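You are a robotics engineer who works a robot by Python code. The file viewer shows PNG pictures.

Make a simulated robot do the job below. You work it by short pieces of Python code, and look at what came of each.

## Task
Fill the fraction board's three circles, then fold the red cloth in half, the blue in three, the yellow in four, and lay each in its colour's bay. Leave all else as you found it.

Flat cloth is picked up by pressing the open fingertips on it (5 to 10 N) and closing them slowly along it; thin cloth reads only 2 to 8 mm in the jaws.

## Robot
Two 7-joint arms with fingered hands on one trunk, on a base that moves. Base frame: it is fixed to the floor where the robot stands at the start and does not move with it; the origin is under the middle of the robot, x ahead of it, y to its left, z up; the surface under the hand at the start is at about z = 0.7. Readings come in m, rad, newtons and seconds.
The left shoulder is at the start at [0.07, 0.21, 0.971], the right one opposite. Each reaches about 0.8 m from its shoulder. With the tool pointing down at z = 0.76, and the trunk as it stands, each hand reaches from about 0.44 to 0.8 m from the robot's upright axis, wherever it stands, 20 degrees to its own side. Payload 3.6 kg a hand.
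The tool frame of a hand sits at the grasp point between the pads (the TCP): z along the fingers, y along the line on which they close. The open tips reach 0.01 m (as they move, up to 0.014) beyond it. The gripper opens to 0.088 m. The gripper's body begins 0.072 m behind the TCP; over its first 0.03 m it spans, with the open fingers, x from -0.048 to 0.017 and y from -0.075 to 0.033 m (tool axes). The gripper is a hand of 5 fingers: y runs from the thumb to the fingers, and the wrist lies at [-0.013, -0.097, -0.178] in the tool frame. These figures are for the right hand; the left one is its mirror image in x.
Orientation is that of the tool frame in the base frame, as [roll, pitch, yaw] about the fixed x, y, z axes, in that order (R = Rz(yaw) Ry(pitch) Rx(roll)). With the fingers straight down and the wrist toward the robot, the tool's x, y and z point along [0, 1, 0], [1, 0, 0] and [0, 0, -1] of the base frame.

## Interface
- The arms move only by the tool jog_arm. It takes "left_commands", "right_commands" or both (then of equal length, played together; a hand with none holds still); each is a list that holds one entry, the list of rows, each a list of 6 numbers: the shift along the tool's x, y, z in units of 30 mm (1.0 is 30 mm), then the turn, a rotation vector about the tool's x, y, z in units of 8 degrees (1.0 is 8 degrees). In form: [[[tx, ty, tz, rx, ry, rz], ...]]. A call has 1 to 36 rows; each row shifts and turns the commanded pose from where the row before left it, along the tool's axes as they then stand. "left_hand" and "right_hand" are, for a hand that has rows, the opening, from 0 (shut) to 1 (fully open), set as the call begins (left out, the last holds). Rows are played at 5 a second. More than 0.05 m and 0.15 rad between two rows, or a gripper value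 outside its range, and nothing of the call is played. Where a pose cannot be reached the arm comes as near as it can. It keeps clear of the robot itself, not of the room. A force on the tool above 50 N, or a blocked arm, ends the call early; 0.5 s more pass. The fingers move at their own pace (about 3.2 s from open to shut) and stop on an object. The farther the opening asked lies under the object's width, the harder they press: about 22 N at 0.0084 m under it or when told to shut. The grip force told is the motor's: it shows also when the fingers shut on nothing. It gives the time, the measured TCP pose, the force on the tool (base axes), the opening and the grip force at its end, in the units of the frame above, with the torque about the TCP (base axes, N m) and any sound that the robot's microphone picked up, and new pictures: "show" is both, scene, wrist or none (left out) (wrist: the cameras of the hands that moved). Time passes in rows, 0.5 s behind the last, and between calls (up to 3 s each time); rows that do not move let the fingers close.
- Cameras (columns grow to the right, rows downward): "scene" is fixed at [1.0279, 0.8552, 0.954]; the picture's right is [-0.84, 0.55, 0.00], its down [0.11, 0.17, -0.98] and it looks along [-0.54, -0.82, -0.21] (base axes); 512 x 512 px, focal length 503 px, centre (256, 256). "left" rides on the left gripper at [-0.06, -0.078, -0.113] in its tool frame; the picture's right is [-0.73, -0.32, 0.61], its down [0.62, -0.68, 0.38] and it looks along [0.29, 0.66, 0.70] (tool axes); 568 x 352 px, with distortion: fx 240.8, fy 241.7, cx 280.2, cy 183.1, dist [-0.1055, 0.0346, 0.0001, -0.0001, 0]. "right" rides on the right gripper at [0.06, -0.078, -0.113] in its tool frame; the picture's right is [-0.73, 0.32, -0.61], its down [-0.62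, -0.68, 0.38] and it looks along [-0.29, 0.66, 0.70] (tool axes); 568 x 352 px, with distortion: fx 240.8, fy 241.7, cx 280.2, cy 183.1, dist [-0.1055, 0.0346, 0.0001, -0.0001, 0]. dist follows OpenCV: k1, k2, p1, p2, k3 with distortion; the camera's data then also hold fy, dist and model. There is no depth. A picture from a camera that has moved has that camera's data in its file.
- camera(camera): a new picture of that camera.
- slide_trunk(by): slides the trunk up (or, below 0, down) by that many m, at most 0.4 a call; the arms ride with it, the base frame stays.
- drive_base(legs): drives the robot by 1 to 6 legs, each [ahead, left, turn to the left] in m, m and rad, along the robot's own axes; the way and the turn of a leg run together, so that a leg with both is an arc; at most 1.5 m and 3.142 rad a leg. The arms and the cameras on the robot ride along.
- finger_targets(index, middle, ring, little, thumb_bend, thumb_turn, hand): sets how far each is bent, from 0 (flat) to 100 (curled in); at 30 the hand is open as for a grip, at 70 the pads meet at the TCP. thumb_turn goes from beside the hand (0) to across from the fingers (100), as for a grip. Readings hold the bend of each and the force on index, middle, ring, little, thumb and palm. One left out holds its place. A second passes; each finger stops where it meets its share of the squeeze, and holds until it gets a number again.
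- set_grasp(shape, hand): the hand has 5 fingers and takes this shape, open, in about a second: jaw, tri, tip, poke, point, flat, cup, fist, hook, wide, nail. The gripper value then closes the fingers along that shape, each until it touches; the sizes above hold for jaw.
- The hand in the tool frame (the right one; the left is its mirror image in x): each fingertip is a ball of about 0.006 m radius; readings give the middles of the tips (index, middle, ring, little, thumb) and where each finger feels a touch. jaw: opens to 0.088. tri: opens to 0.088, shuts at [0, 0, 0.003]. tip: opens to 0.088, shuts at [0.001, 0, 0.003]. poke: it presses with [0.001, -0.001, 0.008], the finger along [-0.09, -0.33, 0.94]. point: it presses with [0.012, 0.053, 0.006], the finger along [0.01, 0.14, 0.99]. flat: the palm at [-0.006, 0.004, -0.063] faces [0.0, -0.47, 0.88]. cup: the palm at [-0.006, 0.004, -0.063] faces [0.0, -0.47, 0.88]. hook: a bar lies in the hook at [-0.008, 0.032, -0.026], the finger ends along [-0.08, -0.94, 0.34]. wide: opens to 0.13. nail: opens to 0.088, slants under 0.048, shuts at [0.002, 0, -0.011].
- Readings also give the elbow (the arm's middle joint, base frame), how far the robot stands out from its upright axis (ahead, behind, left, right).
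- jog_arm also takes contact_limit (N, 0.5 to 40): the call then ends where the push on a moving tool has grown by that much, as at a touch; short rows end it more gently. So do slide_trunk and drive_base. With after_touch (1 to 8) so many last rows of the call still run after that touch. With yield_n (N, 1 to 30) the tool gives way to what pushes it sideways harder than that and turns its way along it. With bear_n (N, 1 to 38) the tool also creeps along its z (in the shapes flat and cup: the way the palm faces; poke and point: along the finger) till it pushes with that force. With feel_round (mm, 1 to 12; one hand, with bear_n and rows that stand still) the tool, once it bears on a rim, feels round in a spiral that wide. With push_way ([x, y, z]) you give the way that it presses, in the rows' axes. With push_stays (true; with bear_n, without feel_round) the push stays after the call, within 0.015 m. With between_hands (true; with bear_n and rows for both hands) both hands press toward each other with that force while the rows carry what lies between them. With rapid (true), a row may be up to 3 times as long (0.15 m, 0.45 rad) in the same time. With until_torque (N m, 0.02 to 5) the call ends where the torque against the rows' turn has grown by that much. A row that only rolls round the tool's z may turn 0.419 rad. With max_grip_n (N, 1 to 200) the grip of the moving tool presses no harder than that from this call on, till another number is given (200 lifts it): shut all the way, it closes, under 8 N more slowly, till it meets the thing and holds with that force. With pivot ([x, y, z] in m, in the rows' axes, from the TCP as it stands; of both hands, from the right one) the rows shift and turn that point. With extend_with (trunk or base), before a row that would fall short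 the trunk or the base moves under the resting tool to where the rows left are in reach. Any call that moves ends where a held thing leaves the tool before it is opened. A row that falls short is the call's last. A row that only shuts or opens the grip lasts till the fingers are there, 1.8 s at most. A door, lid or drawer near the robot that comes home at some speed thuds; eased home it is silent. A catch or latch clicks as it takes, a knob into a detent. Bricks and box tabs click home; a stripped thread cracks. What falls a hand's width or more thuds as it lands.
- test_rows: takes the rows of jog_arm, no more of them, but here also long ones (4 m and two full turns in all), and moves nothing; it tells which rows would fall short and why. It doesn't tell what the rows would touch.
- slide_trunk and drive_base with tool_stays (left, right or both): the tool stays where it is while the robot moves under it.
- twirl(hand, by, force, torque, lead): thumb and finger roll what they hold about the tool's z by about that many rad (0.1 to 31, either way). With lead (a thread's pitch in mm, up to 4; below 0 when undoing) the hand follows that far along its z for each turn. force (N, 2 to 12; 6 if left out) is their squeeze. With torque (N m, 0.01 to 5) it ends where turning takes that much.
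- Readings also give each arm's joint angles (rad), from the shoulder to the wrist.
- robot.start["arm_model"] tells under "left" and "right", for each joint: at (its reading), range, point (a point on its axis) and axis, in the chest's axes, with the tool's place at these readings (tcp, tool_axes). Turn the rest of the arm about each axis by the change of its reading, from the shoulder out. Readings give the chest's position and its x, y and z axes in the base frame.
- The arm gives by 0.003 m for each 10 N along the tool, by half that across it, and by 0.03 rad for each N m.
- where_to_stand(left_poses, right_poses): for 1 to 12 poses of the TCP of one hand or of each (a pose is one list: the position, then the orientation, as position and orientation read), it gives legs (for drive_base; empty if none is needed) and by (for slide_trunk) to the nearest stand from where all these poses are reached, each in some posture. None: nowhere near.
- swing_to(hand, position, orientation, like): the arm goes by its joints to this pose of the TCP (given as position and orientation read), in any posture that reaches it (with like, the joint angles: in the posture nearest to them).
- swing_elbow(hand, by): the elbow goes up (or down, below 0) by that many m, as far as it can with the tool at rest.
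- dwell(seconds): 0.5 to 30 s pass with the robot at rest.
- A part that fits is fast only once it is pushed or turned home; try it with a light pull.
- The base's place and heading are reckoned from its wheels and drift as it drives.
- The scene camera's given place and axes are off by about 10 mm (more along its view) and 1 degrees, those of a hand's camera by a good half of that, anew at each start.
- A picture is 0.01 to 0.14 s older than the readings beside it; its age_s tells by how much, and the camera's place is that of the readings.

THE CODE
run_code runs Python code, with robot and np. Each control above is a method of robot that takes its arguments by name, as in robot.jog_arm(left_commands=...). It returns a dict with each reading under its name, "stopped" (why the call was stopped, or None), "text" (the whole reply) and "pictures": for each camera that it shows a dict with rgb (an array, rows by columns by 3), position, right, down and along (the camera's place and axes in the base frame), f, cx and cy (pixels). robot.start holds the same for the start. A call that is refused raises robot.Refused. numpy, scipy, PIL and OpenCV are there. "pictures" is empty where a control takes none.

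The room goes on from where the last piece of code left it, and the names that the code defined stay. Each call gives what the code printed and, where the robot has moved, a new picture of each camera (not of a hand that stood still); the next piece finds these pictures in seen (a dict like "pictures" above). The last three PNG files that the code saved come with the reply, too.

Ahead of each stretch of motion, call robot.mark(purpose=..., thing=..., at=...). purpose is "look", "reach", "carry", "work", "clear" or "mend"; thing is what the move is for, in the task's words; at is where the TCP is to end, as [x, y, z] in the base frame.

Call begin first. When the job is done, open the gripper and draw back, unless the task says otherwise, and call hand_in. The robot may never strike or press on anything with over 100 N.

Request:
begin()

```text
The code runs in /workdir/runs/start0.
t: 0.0
left_position: [0.4497, 0.3485, 0.8862]
left_orientation: [-3.14, 0.0, 1.571]
left_ft_force: [0.0, 0.0, 0.0]
left_wrist_torque: [0.0, 0.0, 0.0]
left_width: 0.0877
left_gripper_force: 0.0
left_shape: jaw
left_bend: [30.0, 30.0, 30.0, 30.0, 30.0, 97.0]
left_finger forces: [0.1, 0.1, 0.0, 0.1, 0.0, 0.0]
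left_fingertips: [[-0.0052, 0.0498, 0.0021], [0.0096, 0.0499, 0.0027], [0.0226, 0.0498, -0.0004], [0.0366, 0.0478, -0.0159], [-0.0005, -0.0501, 0.001]]
left_joint angles: [2.487, 1.497, -2.183, 2.168, 1.388, -1.276, 0.691]
left_elbow: [0.111, 0.514, 0.997]
right_position: [0.5679, -0.0169, 0.8273]
right_orientation: [-3.14, 0.0, 1.571]
right_ft_force: [0.0, 0.0, 0.0]
right_wrist_torque: [0.0, 0.0, 0.0]
right_width: 0.0877
right_gripper_force: 0.0
right_shape: jaw
right_bend: [30.0, 30.0, 30.0, 30.0, 30.0, 97.0]
right_finger forces: [0.0, 0.1, 0.0, 0.0, 0.0, 0.0]
right_fingertips: [[0.0059, 0.0491, 0.0022], [-0.0095, 0.0502, 0.0033], [-0.022, 0.05, 0.0009], [-0.0362, 0.0474, -0.0156], [0.0003, -0.0499, 0.0011]]
right_joint angles: [1.944, 0.354, -1.927, 1.7, 1.232, -1.173, 1.463]
right_elbow: [0.351, -0.291, 1.07]
trunk travel left (down, up): [-0.507, 0.433]
robot x, y, heading: [0.0014, -0.0014, -0.001]
stands out: [0.63, 0.27, 0.58, 0.36]
chest position: [0.0025, 0.0012, 0.9709]
chest axes: [[1.0, 0.0, -0.0025], [0.0, 1.0, -0.0013], [0.0025, 0.0013, 1.0]]
at 0 s; pictures: scene, right, left
```

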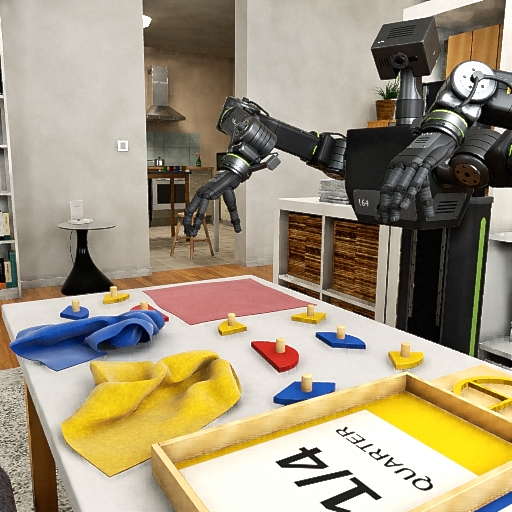

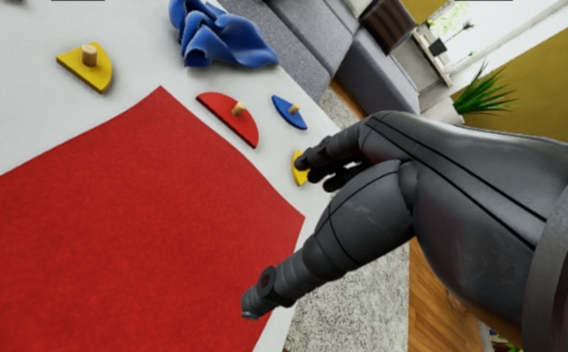

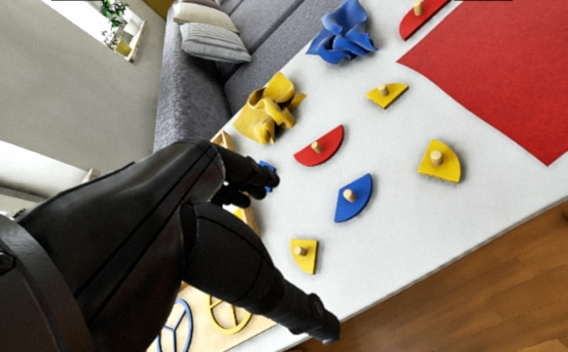

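```python
import numpy as np, cv2, json
from PIL import Image
print(robot.start.keys())
for k,v in robot.start['pictures'].items():
    print(k, {a:(b if a!='rgb' else b.shape) for a,b in v.items()})
print(robot.start['arm_model'])
def save(img,name,s=2):
    im=cv2.resize(np.asarray(img),None,fx=s,fy=s,interpolation=cv2.INTER_CUBIC)
    Image.fromarray(im).save(name)
P0=robot.start['pictures']
save(P0['scene']['rgb'],'s0.png',3)
save(P0['left']['rgb'],'l0.png',3)
save(P0['right']['rgb'],'r0.png',3)
print([m for m in dir(robot) if not m.startswith('_')])
```

```text
dict_keys(['stopped', 'text', 't', 'left_position', 'left_orientation', 'left_ft_force', 'left_wrist_torque', 'left_width', 'left_gripper_force', 'left_shape', 'left_bend', 'left_finger forces', 'left_fingertips', 'left_joint angles', 'left_elbow', 'right_position', 'right_orientation', 'right_ft_force', 'right_wrist_torque', 'right_width', 'right_gripper_force', 'right_shape', 'right_bend', 'right_finger forces', 'right_fingertips', 'right_joint angles', 'right_elbow', 'trunk travel left (down, up)', 'robot x, y, heading', 'stands out', 'chest position', 'chest axes', 'pictures', 'arm_model'])
scene {'position': array([1.0279, 0.8552, 0.954 ]), 'right': array([-0.8368,  0.5475,  0.    ]), 'down': array([ 0.1144,  0.1748, -0.9779]), 'along': array([-0.5354, -0.8183, -0.2089]), 'f': 503.4, 'cx': 256.0, 'cy': 256.0, 'age_s': 0.115, 'rgb': (512, 512, 3)}
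right {'position': array([0.4898, 0.0438, 0.9415]), 'right': array([ 0.3225, -0.7284,  0.6045]), 'down': array([-0.6828, -0.6213, -0.3843]), 'along': array([ 0.6556, -0.2889, -0.6977]), 'f': 240.8, 'cx': 280.2, 'cy': 183.1, 'fy': 241.7, 'dist': array([-1.055e-01,  3.460e-02,  1.000e-04, -1.000e-04,  0.000e+00]), 'model': 'radial', 'age_s': 0.117, 'rgb': (352, 568, 3)}
left {'position': array([0.3717, 0.289 , 0.9986]), 'right': array([-0.3249, -0.7239, -0.6087]), 'down': array([-0.681 ,  0.6256, -0.3806]), 'along': array([ 0.6563,  0.2909, -0.6962]), 'f': 240.8, 'cx': 280.2, 'cy': 183.1, 'fy': 241.7, 'dist': array([-1.055e-01,  3.460e-02,  1.000e-04, -1.000e-04,  0.000e+00]), 'model': 'radial', 'age_s': 0.121, 'rgb': (352, 568, 3)}
{'left': {'at': [2.48622, 1.49784, -2.18358, 2.1677, 1.38754, -1.27618, 0.69045], 'range': [[-1.15192, 2.96706], [-0.40143, 2.56563], [-2.56563, 2.56563], [0.03491, 2.51327], [-2.86234, 2.86234], [-1.41372, 1.41372], [-3.00197, 3.00197]], 'point': [[0.0675, 0.1411, 0.0005], [0.0675, 0.2091, 0.0006], [0.0716, 0.3008, 0.006], [0.1088, 0.5132, 0.0274], [0.1966, 0.4794, 0.0537], [0.3477, 0.3586, 0.096], [0.3809, 0.3586, 0.0522]], 'axis': [[0.0, -1.0, -0.0013], [-0.7944, -0.0008, 0.6074], [-0.0443, -0.9973, -0.0592], [0.3014, 0.0432, -0.9525], [-0.7628, 0.6102, -0.2138], [-0.5075, -0.77, -0.3868], [-0.6049, -0.0013, 0.7963]], 'slides': [False, False, False, False, False, False, False], 'tcp': [0.4452, 0.3463, -0.0815], 'tool_axes': [[0.0005, 1.0, 0.002], [1.0, -0.0005, 0.0039], [0.0039, 0.002, -1.0]]}, 'right': {'at': [1.94342, 0.35343, -1.92702, 1.6996, 1.2315, -1.17234, 1.46346], 'range': [[-1.15192, 2.96706], [-0.40143, 2.56563], [-2.56563, 2.56563], [0.03491, 2.51327], [-2.86234, 2.86234], [-1.41372, 1.41372], [-3.00197, 3.00197]], 'point': [[0.0675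, -0.1436, 0.0001], [0.0675, -0.2115, 0.0001], [0.1479, -0.2434, 0.0317], [0.3478, -0.2922, 0.0994], [0.4039, -0.2135, 0.0856], [0.4661, -0.032, 0.0367], [0.4994, -0.0319, -0.0071]], 'axis': [[0.0, -1.0, -0.0013], [0.3665, 0.0012, -0.9304], [0.8729, -0.3466, 0.3434], [-0.2312, 0.3259, 0.9167], [0.314, 0.9168, -0.2468], [0.7914, -0.1092, 0.6014], [0.6052, 0.0016, -0.7961]], 'slides': [False, False, False, False, False, False, False], 'tcp': [0.5637, -0.019, -0.1407], 'tool_axes': [[0.0006, 1.0, 0.0025], [1.0, -0.0006, 0.0042], [0.0042, 0.0025, -1.0]]}}
['Refused', 'start']
at 0 s; pictures: s0.png, l0.png, r0.png
```

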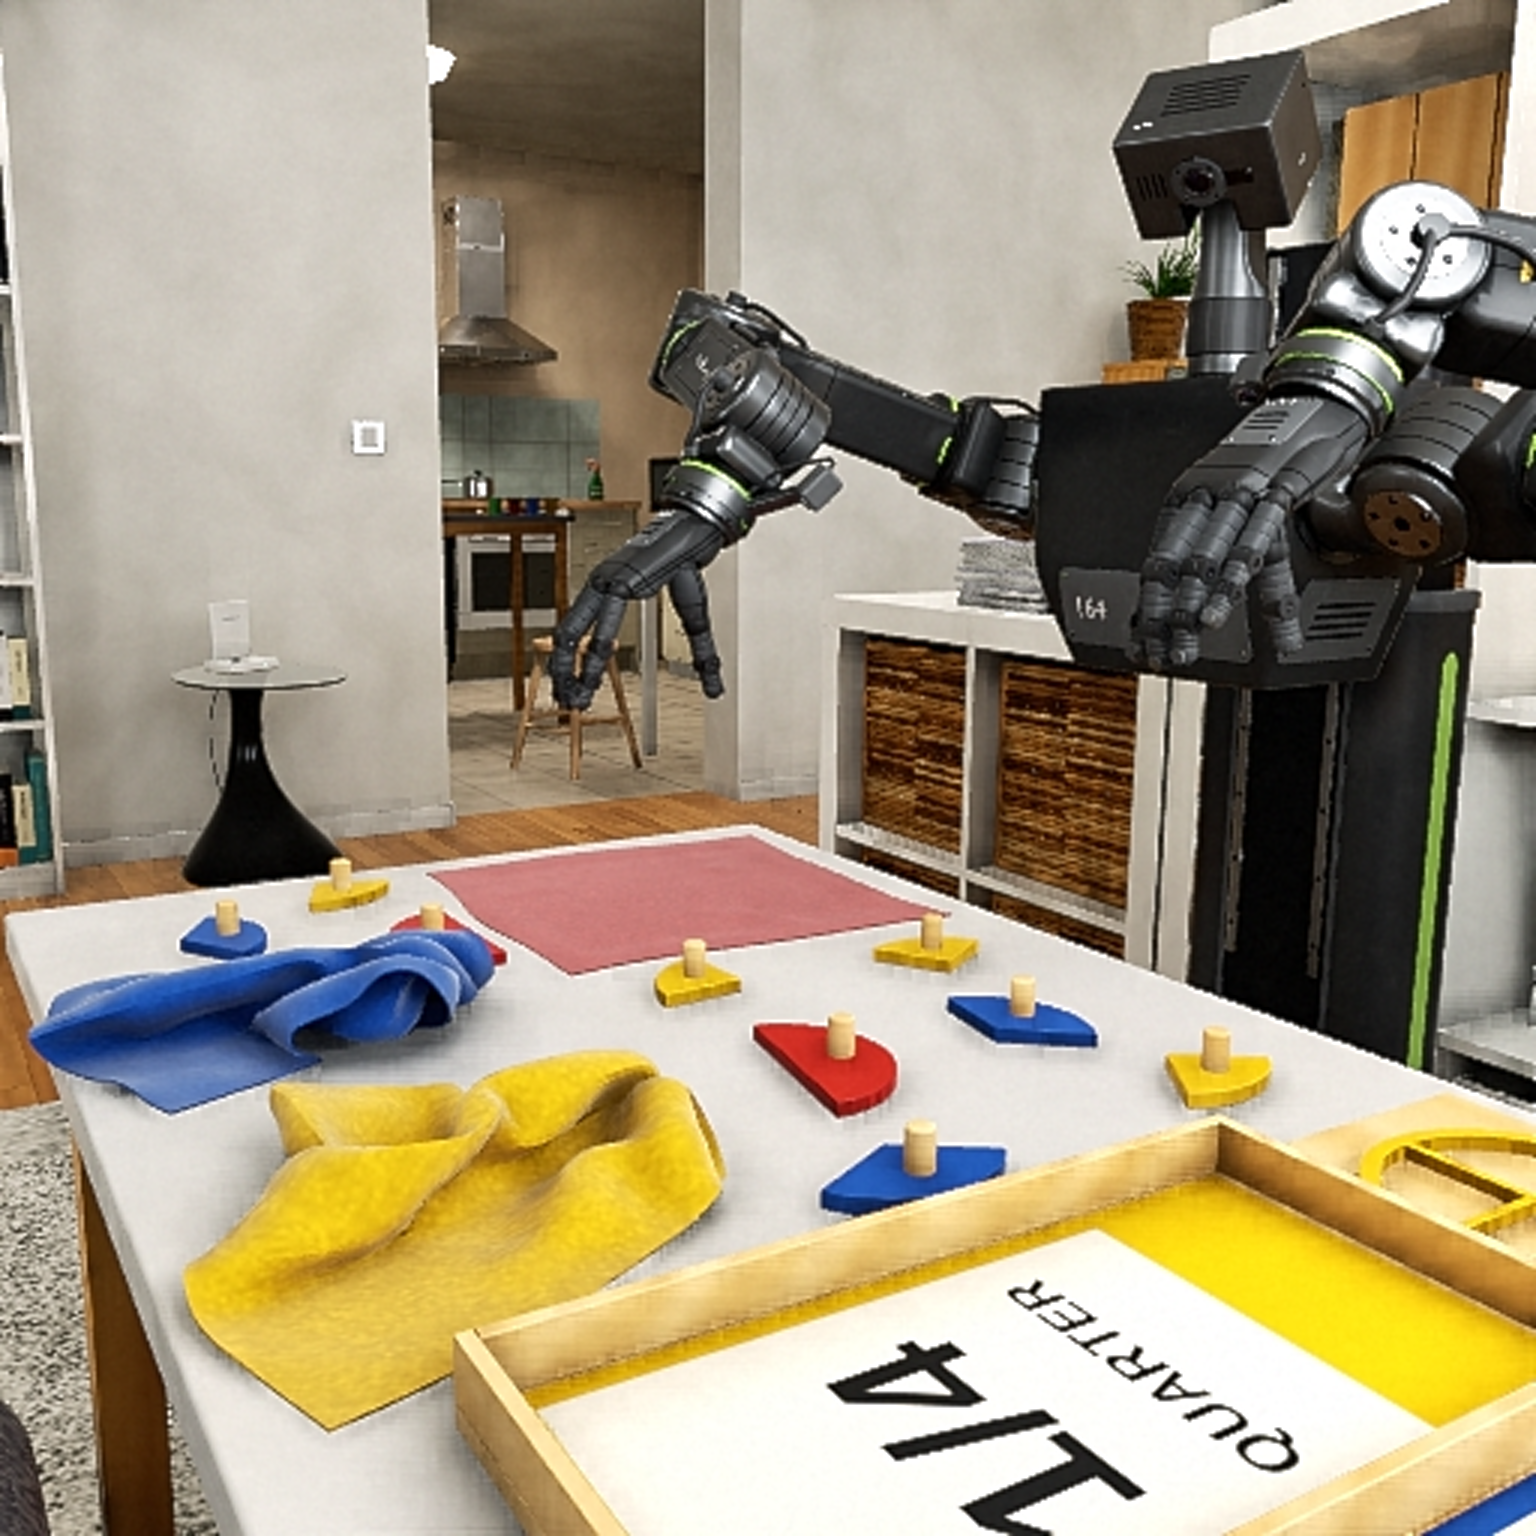

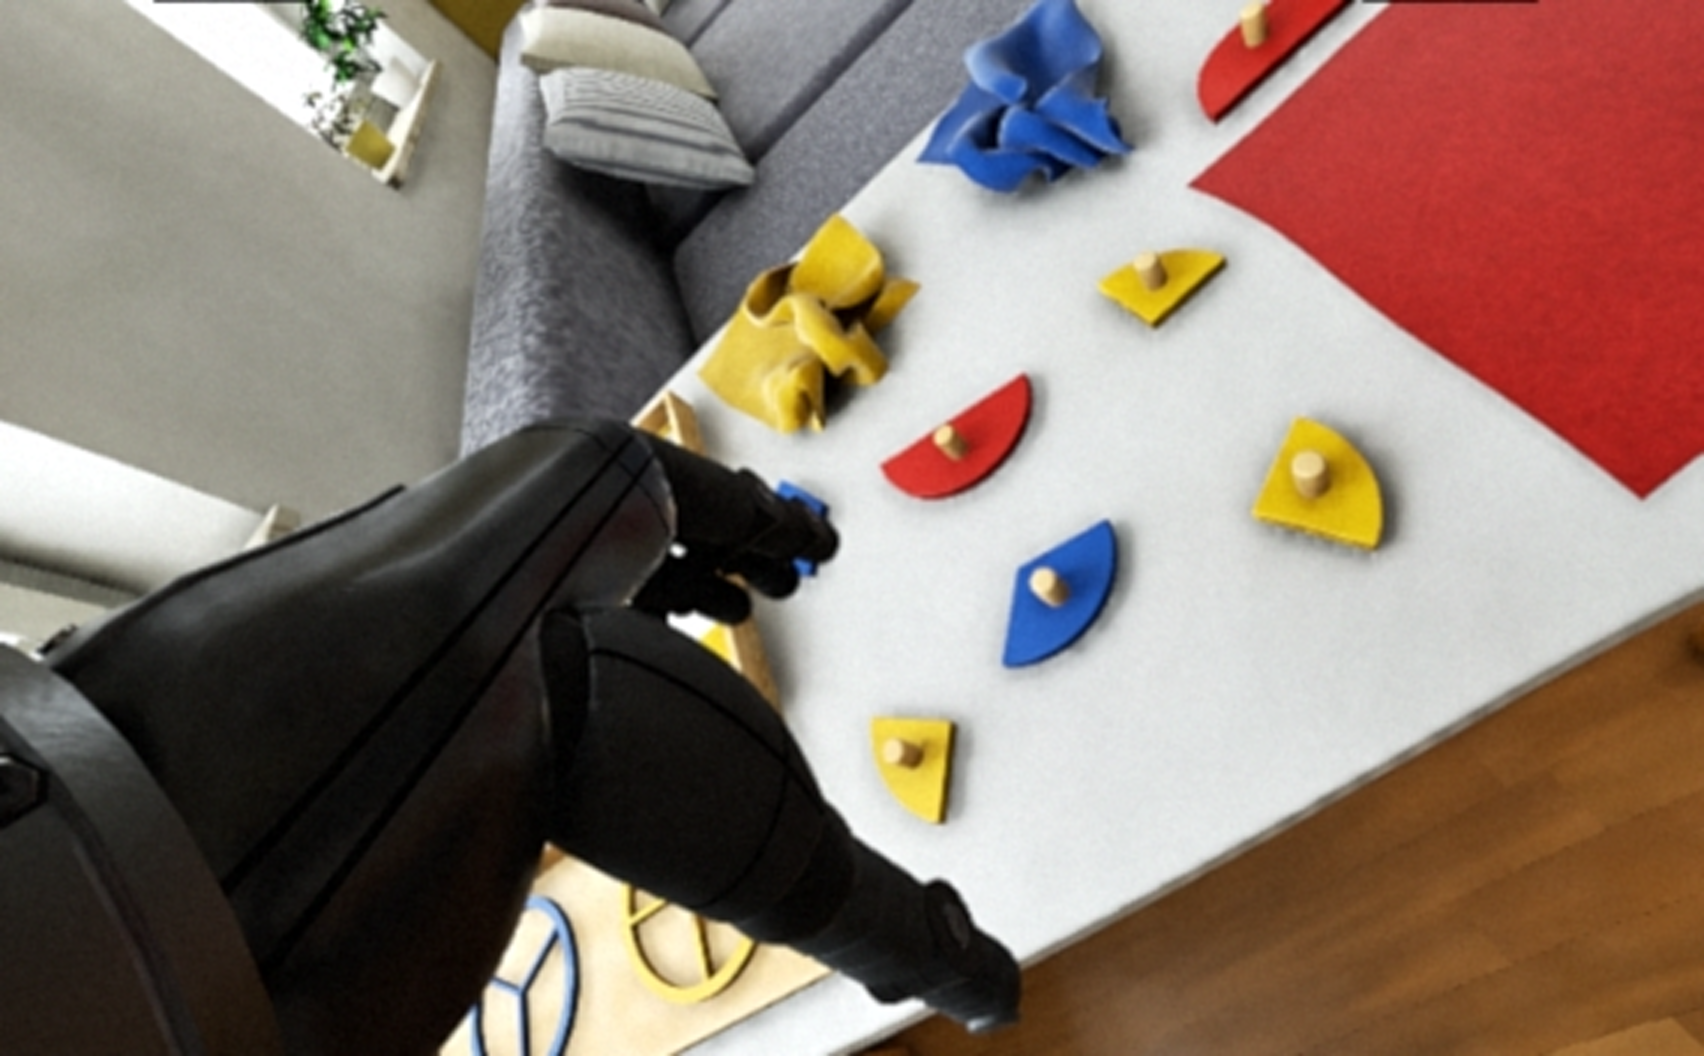

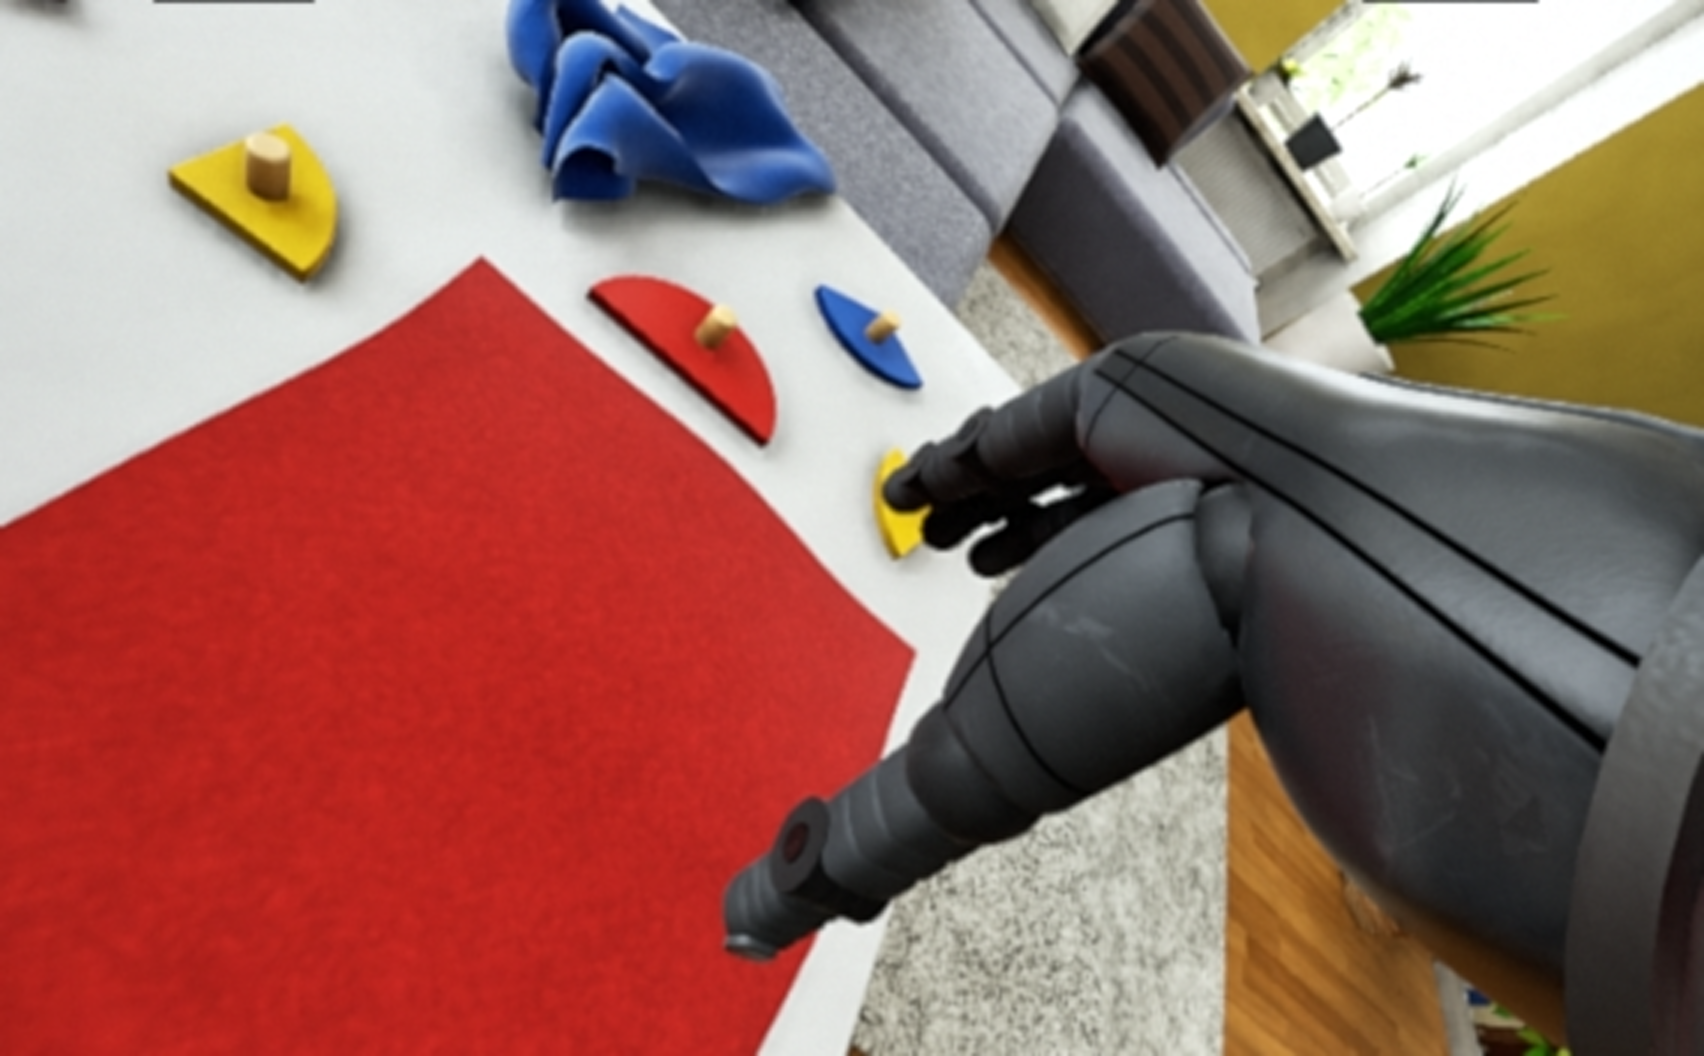

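```python
from scipy.spatial.transform import Rotation as Rot
from scipy.optimize import least_squares, minimize
from PIL import ImageDraw
np.set_printoptions(precision=4,suppress=True,linewidth=160)
def Rcam(c):
    return np.array([c['right'],c['down'],c['along']],float)
def proj(c,P):
    P=np.asarray(P,float); sh=P.shape[:-1]
    q=(P.reshape(-1,3)-np.asarray(c['position']))@Rcam(c).T
    z=q[:,2]; x=q[:,0]/z; y=q[:,1]/z
    r2=x*x+y*y
    if 'dist' in c:
        k1,k2,p1,p2,k3=c['dist']
        d=1+k1*r2+k2*r2**2+k3*r2**3
        x,y=x*d+2*p1*x*y+p2*(r2+2*x*x), y*d+p1*(r2+2*y*y)+2*p2*x*y
    u=c['f']*x+c['cx']; v=c.get('fy',c['f'])*y+c['cy']
    u[z<=0.01]=-1e4; v[z<=0.01]=-1e4
    return np.stack([u,v],-1).reshape(sh+(2,))
def ray(c,uv):
    uv=np.asarray(uv,float).reshape(-1,2)
    xd=(uv[:,0]-c['cx'])/c['f']; yd=(uv[:,1]-c['cy'])/c.get('fy',c['f'])
    x,y=xd.copy(),yd.copy()
    if 'dist' in c:
        k1,k2,p1,p2,k3=c['dist']
        for i in range(40):
            r2=x*x+y*y; d=1+k1*r2+k2*r2**2+k3*r2**3
            x,y=(xd-2*p1*x*y-p2*(r2+2*x*x))/d,(yd-p1*(r2+2*y*y)-2*p2*x*y)/d
    d=np.stack([x,y,np.ones_like(x)],-1)@Rcam(c)
    return d/np.linalg.norm(d,axis=1,keepdims=True)
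def hit(c,uv,z):
    d=ray(c,uv); o=np.asarray(c['position'])
    t=(z-o[2])/d[:,2]
    r=o+d*t[:,None]
    return r[0] if np.ndim(uv)==1 else r
def tri(obs):
    A=np.zeros((3,3));b=np.zeros(3)
    for c,uv in obs:
        d=ray(c,uv)[0]; M=np.eye(3)-np.outer(d,d); A+=M; b+=M@np.asarray(c['position'])
    p=np.linalg.solve(A,b)
    return p,[np.round(proj(c,p)-np.asarray(uv),1) for c,uv in obs]
def topview(c,xr,yr,z=0.70,res=0.001,grid=0.05,name=None,marks=None):
    # image up = +x, image left = +y
    xs=np.arange(xr[1],xr[0],-res); ys=np.arange(yr[1],yr[0],-res)
    X,Y=np.meshgrid(xs,ys,indexing='ij')
    uv=proj(c,np.stack([X,Y,np.full_like(X,z)],-1)).astype(np.float32)
    im=cv2.remap(np.asarray(c['rgb']),uv[...,0],uv[...,1],cv2.INTER_CUBIC,borderMode=cv2.BORDER_CONSTANT)
    im=np.ascontiguousarray(im)
    if grid:
        ov=im.copy()
        for x in np.arange(np.ceil(xr[0]/grid)*grid,xr[1],grid):
            r=int(round((xr[1]-x)/res)); cv2.line(ov,(0,r),(im.shape[1],r),(0,200,0),1)
        for y in np.arange(np.ceil(yr[0]/grid)*grid,yr[1],grid):
            q=int(round((yr[1]-y)/res)); cv2.line(ov,(q,0),(q,im.shape[0]),(0,200,0),1)
        im=cv2.addWeighted(ov,0.4,im,0.6,0)
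        for x in np.arange(np.ceil(xr[0]/grid)*grid,xr[1],grid):
            r=int(round((xr[1]-x)/res)); cv2.putText(im,'%.2f'%x,(2,r-2),cv2.FONT_HERSHEY_SIMPLEX,0.4,(255,0,255),1)
        for y in np.arange(np.ceil(yr[0]/grid)*grid,yr[1],grid):
            q=int(round((yr[1]-y)/res)); cv2.putText(im,'%.2f'%y,(q+2,12),cv2.FONT_HERSHEY_SIMPLEX,0.4,(255,0,255),1)
    if marks is not None:
        for m in marks:
            m=np.atleast_2d(np.asarray(m,float))
            pts=np.stack([(yr[1]-m[:,1])/res,(xr[1]-m[:,0])/res],-1)
            if len(m)==1: cv2.drawMarker(im,tuple(int(round(a)) for a in pts[0]),(0,255,255),cv2.MARKER_CROSS,10,1)
            else: cv2.polylines(im,[np.round(pts*16).astype(np.int32)],True,(0,255,255),1,cv2.LINE_AA,4)
    if name: Image.fromarray(im).save(name)
    return im
for k in P0: topview(P0[k],(0.25,1.05),(-0.35,1.05),name='t_%s.png'%k)
# triangulate some knob tops and cloth corners
S,L,R_=P0['scene'],P0['left'],P0['right']
f=lambda u,v:((u+0.5)/3-0.5,(v+0.5)/3-0.5)
print(tri([(S,f(572,974)),(L,f(1190,185)),(R_,f(483,257))]))
print(tri([(L,f(1190,185)),(R_,f(483,257))]))
print(tri([(S,f(952,914)),(L,f(1643,497))]))
print(tri([(S,f(428,874)),(R_,f(915,652))]))
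print(tri([(S,f(694,943)),(L,f(1147,262)),(R_,f(267,147))]))
print(tri([(S,f(932,917)),(L,f(1308,465))]))
print(tri([(S,f(1022,981)),(L,f(1044,580))]))
print(tri([(S,f(1215,1032)),(L,f(896,750))]))
print(tri([(S,f(841,1018)),(L,f(945,435))]))
```

```text
(array([0.7017, 0.1427, 0.6883]), [array([-6.8, -7.7]), array([-5.4,  4.3]), array([-6.8,  9.8])])
(array([0.6958, 0.1382, 0.7044]), [array([-3.8, -3.4]), array([-3.8,  5.9])])
(array([0.4393, 0.1498, 0.6708]), [array([-4.7, -2.7]), array([-1.7,  9.8])])
(array([ 0.6899, -0.1083,  0.683 ]), [array([-6.4, -6.6]), array([-11.6,   4.9])])
(array([0.6566, 0.1992, 0.7118]), [array([-6., -7.]), array([-6.6,  4.4]), array([-5.4, 12.7])])
(array([0.5114, 0.2189, 0.6994]), [array([-4.7, -2.8]), array([-0.7,  7.6])])
(array([0.5463, 0.332 , 0.7009]), [array([-4.9, -1.9]), array([-0.8,  5.4])])
(array([0.5238, 0.4357, 0.7018]), [array([-3.4, -0.3]), array([-1. ,  2.8])])
(array([0.6535, 0.3292, 0.7059]), [array([-5.3, -3.5]), array([-0. ,  5.2])])
at 0 s; pictures: t_scene.png, t_right.png, t_left.png
```

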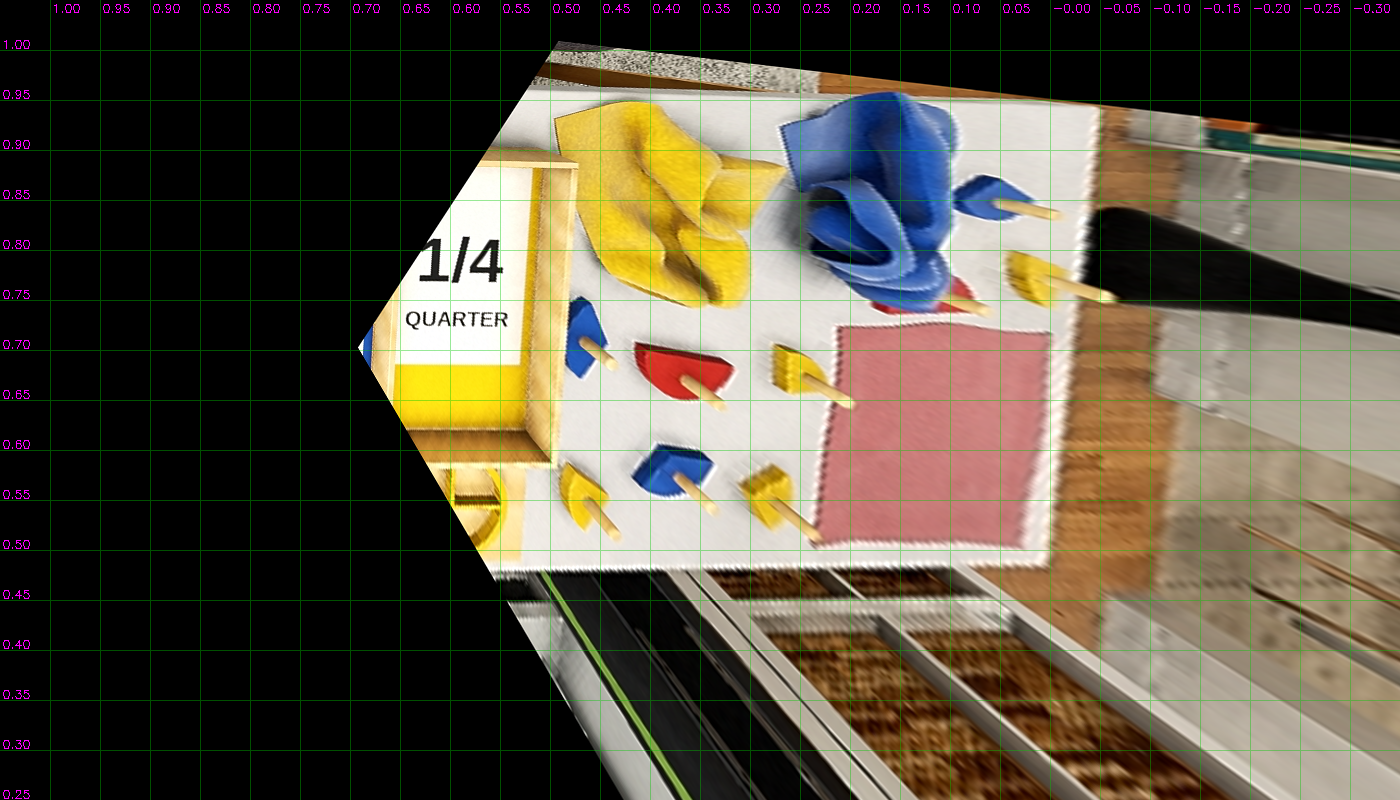

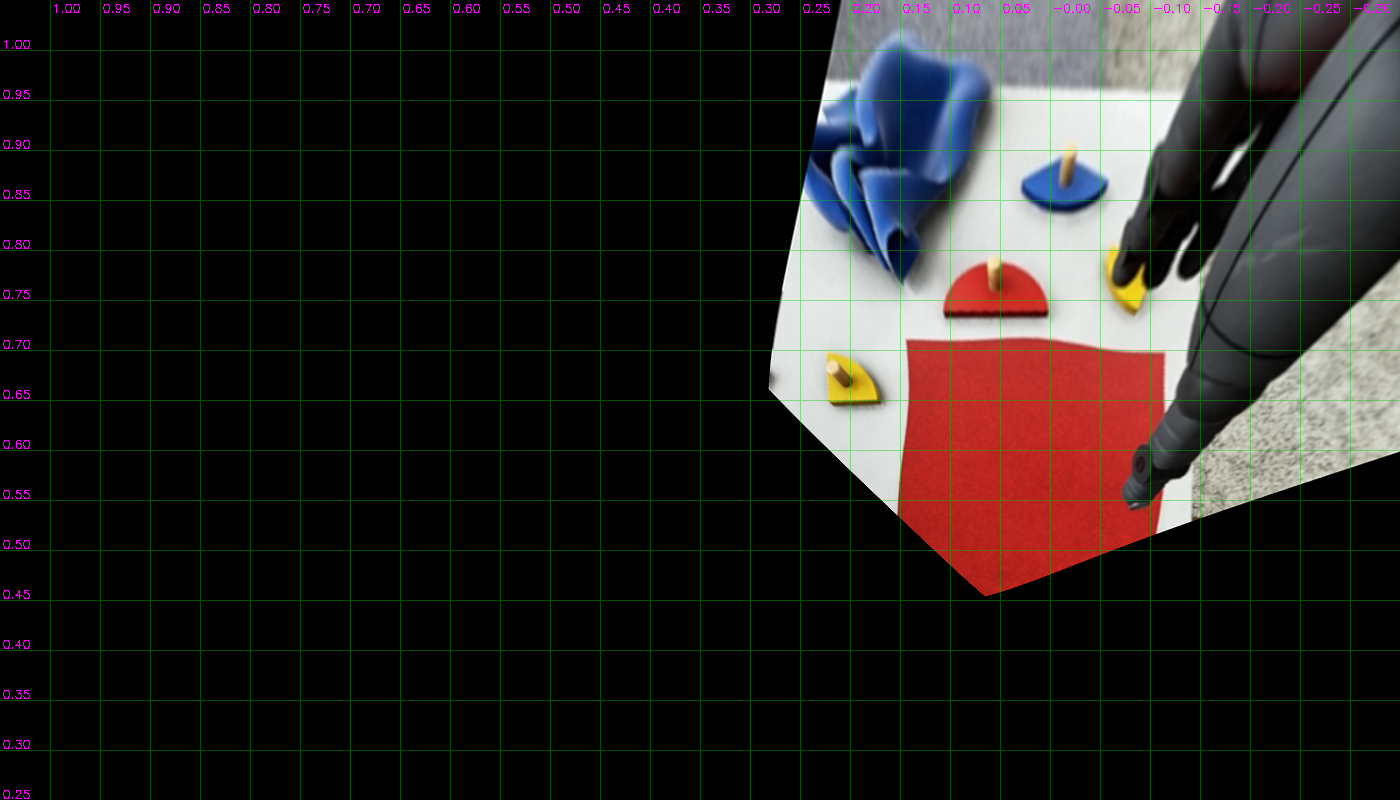

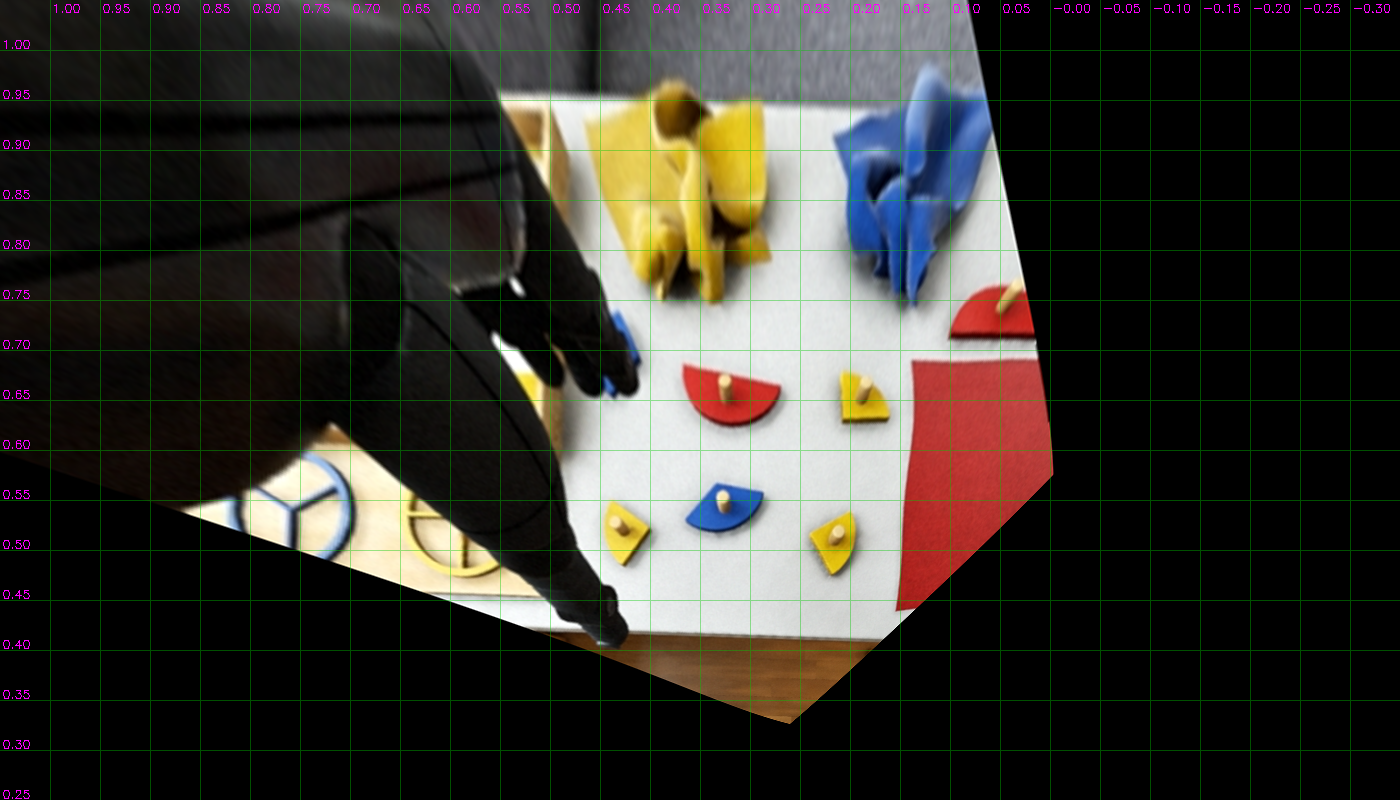

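```python
AM=robot.start['arm_model']
def fk_chest(h,q,allp=False):
    m=AM[h]; R=np.eye(3); t=np.zeros(3); pts=[]; axs=[]
    for i in range(7):
        a=np.array(m['axis'][i]); a=a/np.linalg.norm(a); p=np.array(m['point'][i])
        pts.append(R@p+t); axs.append(R@a)
        Ri=Rot.from_rotvec(a*(q[i]-m['at'][i])).as_matrix()
        t=R@(p-Ri@p)+t; R=R@Ri
    T=np.array(m['tool_axes']).T
    u,_,vt=np.linalg.svd(T); T=u@vt
    p=R@np.array(m['tcp'])+t
    return (p,R@T,np.array(pts),np.array(axs)) if allp else (p,R@T)
for h in ('left','right'):
    p,Rm,pts,axs=fk_chest(h,np.zeros(7),True)
    print(h,p,'\n',Rm,'\n',pts,'\n',axs)
def Rdown(yaw=0.0,tilt=0.0,roll=0.0):
    # yaw=0: tool y along +x of base. tilt>0: fingers point forward (away from wrist); roll about tool y
    R0=np.array([[0,1,0],[1,0,0],[0,0,-1.]]).T
    return Rot.from_euler('z',yaw,degrees=True).as_matrix()@R0@Rot.from_euler('x',-tilt,degrees=True).as_matrix()@Rot.from_euler('y',roll,degrees=True).as_matrix()
print(Rdown(0,20))
def ik(h,p,R,q0,chest,margin=0.05,it=80):
    # chest=(x,y,z,heading)
    Rc=Rot.from_euler('z',chest[3]).as_matrix()
    p=Rc.T@(np.asarray(p)-np.asarray(chest[:3])); R=Rc.T@R
    lo,hi=np.array(AM[h]['range']).T; lo=lo+margin; hi=hi-margin
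    q=np.clip(np.array(q0,float),lo,hi)
    for k in range(it):
        pp,RR,pts,axs=fk_chest(h,q,True)
        e=np.r_[p-pp,0.3*Rot.from_matrix(R@RR.T).as_rotvec()]
        if np.linalg.norm(e)<3e-4: break
        J=np.vstack([np.cross(axs,pp-pts).T,0.3*axs.T])
        act=np.ones(7,bool)
        for _ in range(3):
            Ja=J*act
            dq=Ja.T@np.linalg.solve(Ja@Ja.T+1e-4*np.eye(6),e)
            bad=((q<=lo+1e-6)&(dq<0))|((q>=hi-1e-6)&(dq>0))
            if not bad.any(): break
            act&=~bad
        s=min(1,0.3/max(1e-9,np.abs(dq).max()))
        q=np.clip(q+s*dq,lo,hi)
    return q,np.linalg.norm(e)
import time
t0=time.time()
qL=robot.start['left_joint angles']; qR=robot.start['right_joint angles']
for zc in (0.97,1.10):
  print('chest z',zc)
  for x in (0.4,0.5,0.6,0.7,0.78):
    row=[]
    for y in (-0.2,-0.1,0.0,0.1,0.2,0.3,0.4,0.5,0.6):
        ok=[]
        q0,e=ik('left',[x,y,0.725],Rdown(np.degrees(np.arctan2(y-0.21,x))),qL,(0,0,zc,0))
        for sg in (1,-1):
            q=q0
            y0=int(round(np.degrees(np.arctan2(y-0.21,x))/15))*15
            for yaw in range(y0,sg*181,sg*15):
                q,e=ik('left',[x,y,0.725],Rdown(yaw),q,(0,0,zc,0),it=30)
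                if e<1e-3: ok.append(yaw)
                else: break
        row.append('%4d..%4d'%(min(ok),max(ok)) if ok else '    --    ')
    print(x,' | '.join(row))
print(time.time()-t0)
```

```text
left [ 0.0397  0.1977 -0.7978] 
 [[ 0.0001  0.8002 -0.5997]
 [ 1.      0.0008  0.0012]
 [ 0.0014 -0.5997 -0.8002]] 
 [[ 0.0675  0.1411  0.0005]
 [ 0.0675  0.2091  0.0006]
 [ 0.0677  0.2092 -0.0914]
 [ 0.0973  0.2095 -0.306 ]
 [ 0.0684  0.2097 -0.3993]
 [ 0.0688  0.21   -0.5974]
 [ 0.069   0.21   -0.6523]] 
 [[ 0.     -1.     -0.0013]
 [ 1.     -0.      0.0026]
 [-0.0026 -0.0013  1.    ]
 [-0.0001 -1.     -0.0013]
 [-0.0026 -0.0014  1.    ]
 [-0.     -1.     -0.0015]
 [-0.0026 -0.0014  1.    ]]
right [ 0.0399 -0.1978 -0.7983] 
 [[ 0.0001  0.8002 -0.5998]
 [ 1.      0.0007  0.0011]
 [ 0.0013 -0.5998 -0.8002]] 
 [[ 0.0675 -0.1436  0.0001]
 [ 0.0676 -0.2115 -0.    ]
 [ 0.0678 -0.2114 -0.0921]
 [ 0.0975 -0.211  -0.3067]
 [ 0.0686 -0.2109 -0.3999]
 [ 0.069  -0.2107 -0.5979]
 [ 0.0692 -0.2106 -0.6529]] 
 [[ 0.     -1.     -0.0013]
 [-1.     -0.     -0.0026]
 [ 0.0026  0.0013 -1.    ]
 [-0.0001 -1.     -0.0013]
 [ 0.0026  0.0013 -1.    ]
 [-0.0002 -1.     -0.0013]
 [ 0.0026  0.0013 -1.    ]]
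[[ 0.      0.9397  0.342 ]
 [ 1.      0.      0.    ]
 [ 0.      0.342  -0.9397]]
chest z 0.97
0.4 -150..   0 | -165..  30 | -180..  90 | -180..  75 |     --     | -135..  30 | -105..  30 |  -75.. 165 |  -45.. 150
0.5 -105..   0 | -135..  30 | -135..  75 | -135..  90 | -135..  75 | -120..  75 |  -90..  75 |  -60..  90 |  -30.. 105
0.6  -60.. -15 |  -90..  30 | -105..  60 | -105..  75 | -105..  75 |  -90..  75 |  -60..  90 |  -30.. 105 |    0..  90
0.7     --     |     --     |  -45..  30 |  -60..  45 |  -45..  60 |  -45..  75 |  -15..  60 |     --     |     --    
0.78     --     |     --     |     --     |     --     |     --     |     --     |     --     |     --     |     --    
chest z 1.1
0.4  -75.. -15 | -180..  15 | -180..  45 | -180..  45 | -180..  30 | -180..  45 | -150..  75 | -105.. 120 |  -45.. 150
0.5  -90..   0 | -135..  30 | -150..  75 | -150..  90 | -150.. 105 | -120.. 120 | -105.. 120 |  -60.. 120 |  -15.. 120
0.6     --     |  -75..  15 |  -90..  60 |  -90..  75 |  -90..  90 |  -75.. 105 |  -45.. 105 |  -15..  90 |   30..  60
0.7     --     |     --     |     --     |  -30..  30 |  -30..  45 |  -15..  45 |   15..  30 |     --     |     --    
0.78     --     |     --     |     --     |     --     |     --     |     --     |     --     |     --     |     --    
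2.4541854858398438
at 0 s; pictures: none, as the robot has not moved
```

```python
def poseof(r,h):
    return np.array(r[h+'_position'],float), Rot.from_euler('xyz',r[h+'_orientation']).as_matrix()
def crop(c,u0,v0,u1,v1,s=8,pts=None,polys=None,name=None,gam=1.0,ticks=10):
    im=np.asarray(c['rgb'])[v0:v1,u0:u1]
    if gam!=1: im=(255*(im/255.)**gam).astype(np.uint8)
    im=np.ascontiguousarray(cv2.resize(im,None,fx=s,fy=s,interpolation=cv2.INTER_CUBIC))
    T=lambda p:(np.asarray(p,float)-[u0,v0]+0.5)*s-0.5
    if ticks:
        for u in range((u0//ticks+1)*ticks,u1,ticks):
            x=int(T([u,0])[0]); cv2.line(im,(x,0),(x,6),(255,0,255),1); cv2.putText(im,str(u),(x-10,17),cv2.FONT_HERSHEY_SIMPLEX,0.35,(255,0,255),1)
        for v in range((v0//ticks+1)*ticks,v1,ticks):
            y=int(T([0,v])[1]); cv2.line(im,(0,y),(6,y),(255,0,255),1); cv2.putText(im,str(v),(8,y+4),cv2.FONT_HERSHEY_SIMPLEX,0.35,(255,0,255),1)
    if pts is not None:
        for p in pts:
            q=T(p[:2]); 
            if abs(q).max()>1e4: continue
            if len(p)>2: cv2.circle(im,(int(q[0]),int(q[1])),int(p[2]*s),(0,255,0),1,cv2.LINE_AA)
            cv2.drawMarker(im,(int(round(q[0])),int(round(q[1]))),(0,255,0),cv2.MARKER_CROSS,6,1)
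    if polys is not None:
        for pl in polys:
            q=T(pl)
            if abs(q).max()>2e4: continue
            cv2.polylines(im,[np.round(q*16).astype(np.int32)],True,(0,255,0),1,cv2.LINE_AA,4)
    if name: Image.fromarray(im).save(name)
    return im
def tips_world(r,h):
    p,R=poseof(r,h); return p+np.array(r[h+'_fingertips'])@R.T
def tipmarks(c,r,h):
    W=tips_world(r,h); uv=proj(c,W); d=(W-c['position'])@np.asarray(c['along'])
    return np.c_[uv,0.006*c['f']/d]
r0=robot.start
crop(L,200,130,360,352,6,tipmarks(L,r0,'left'),name='a.png',gam=0.6)
crop(R_,220,110,380,340,6,tipmarks(R_,r0,'right'),name='b.png',gam=0.6)
crop(S,160,150,460,260,6,np.r_[tipmarks(S,r0,'right'),tipmarks(S,r0,'left')],name='c.png',gam=0.6)
print(hit(L,(566,217),0.0),hit(L,(566,217),0.15))
for h in ('left','right'):
    p,R=poseof(r0,h); c=P0[h]
    print(R.T@(c['position']-p), Rcam(c)@R)
```

```text
[ 0.4583 -0.0663  0.    ] [ 0.4453 -0.0129  0.15  ]
[-0.0595 -0.0782 -0.1123] [[-0.7238 -0.3241  0.6092]
 [ 0.6257 -0.6803  0.3817]
 [ 0.2908  0.6575  0.6952]]
[ 0.0607 -0.0783 -0.1141] [[-0.7285  0.3214 -0.605 ]
 [-0.6212 -0.6823  0.3854]
 [-0.289   0.6567  0.6967]]
at 0 s; pictures: a.png, b.png, c.png
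```

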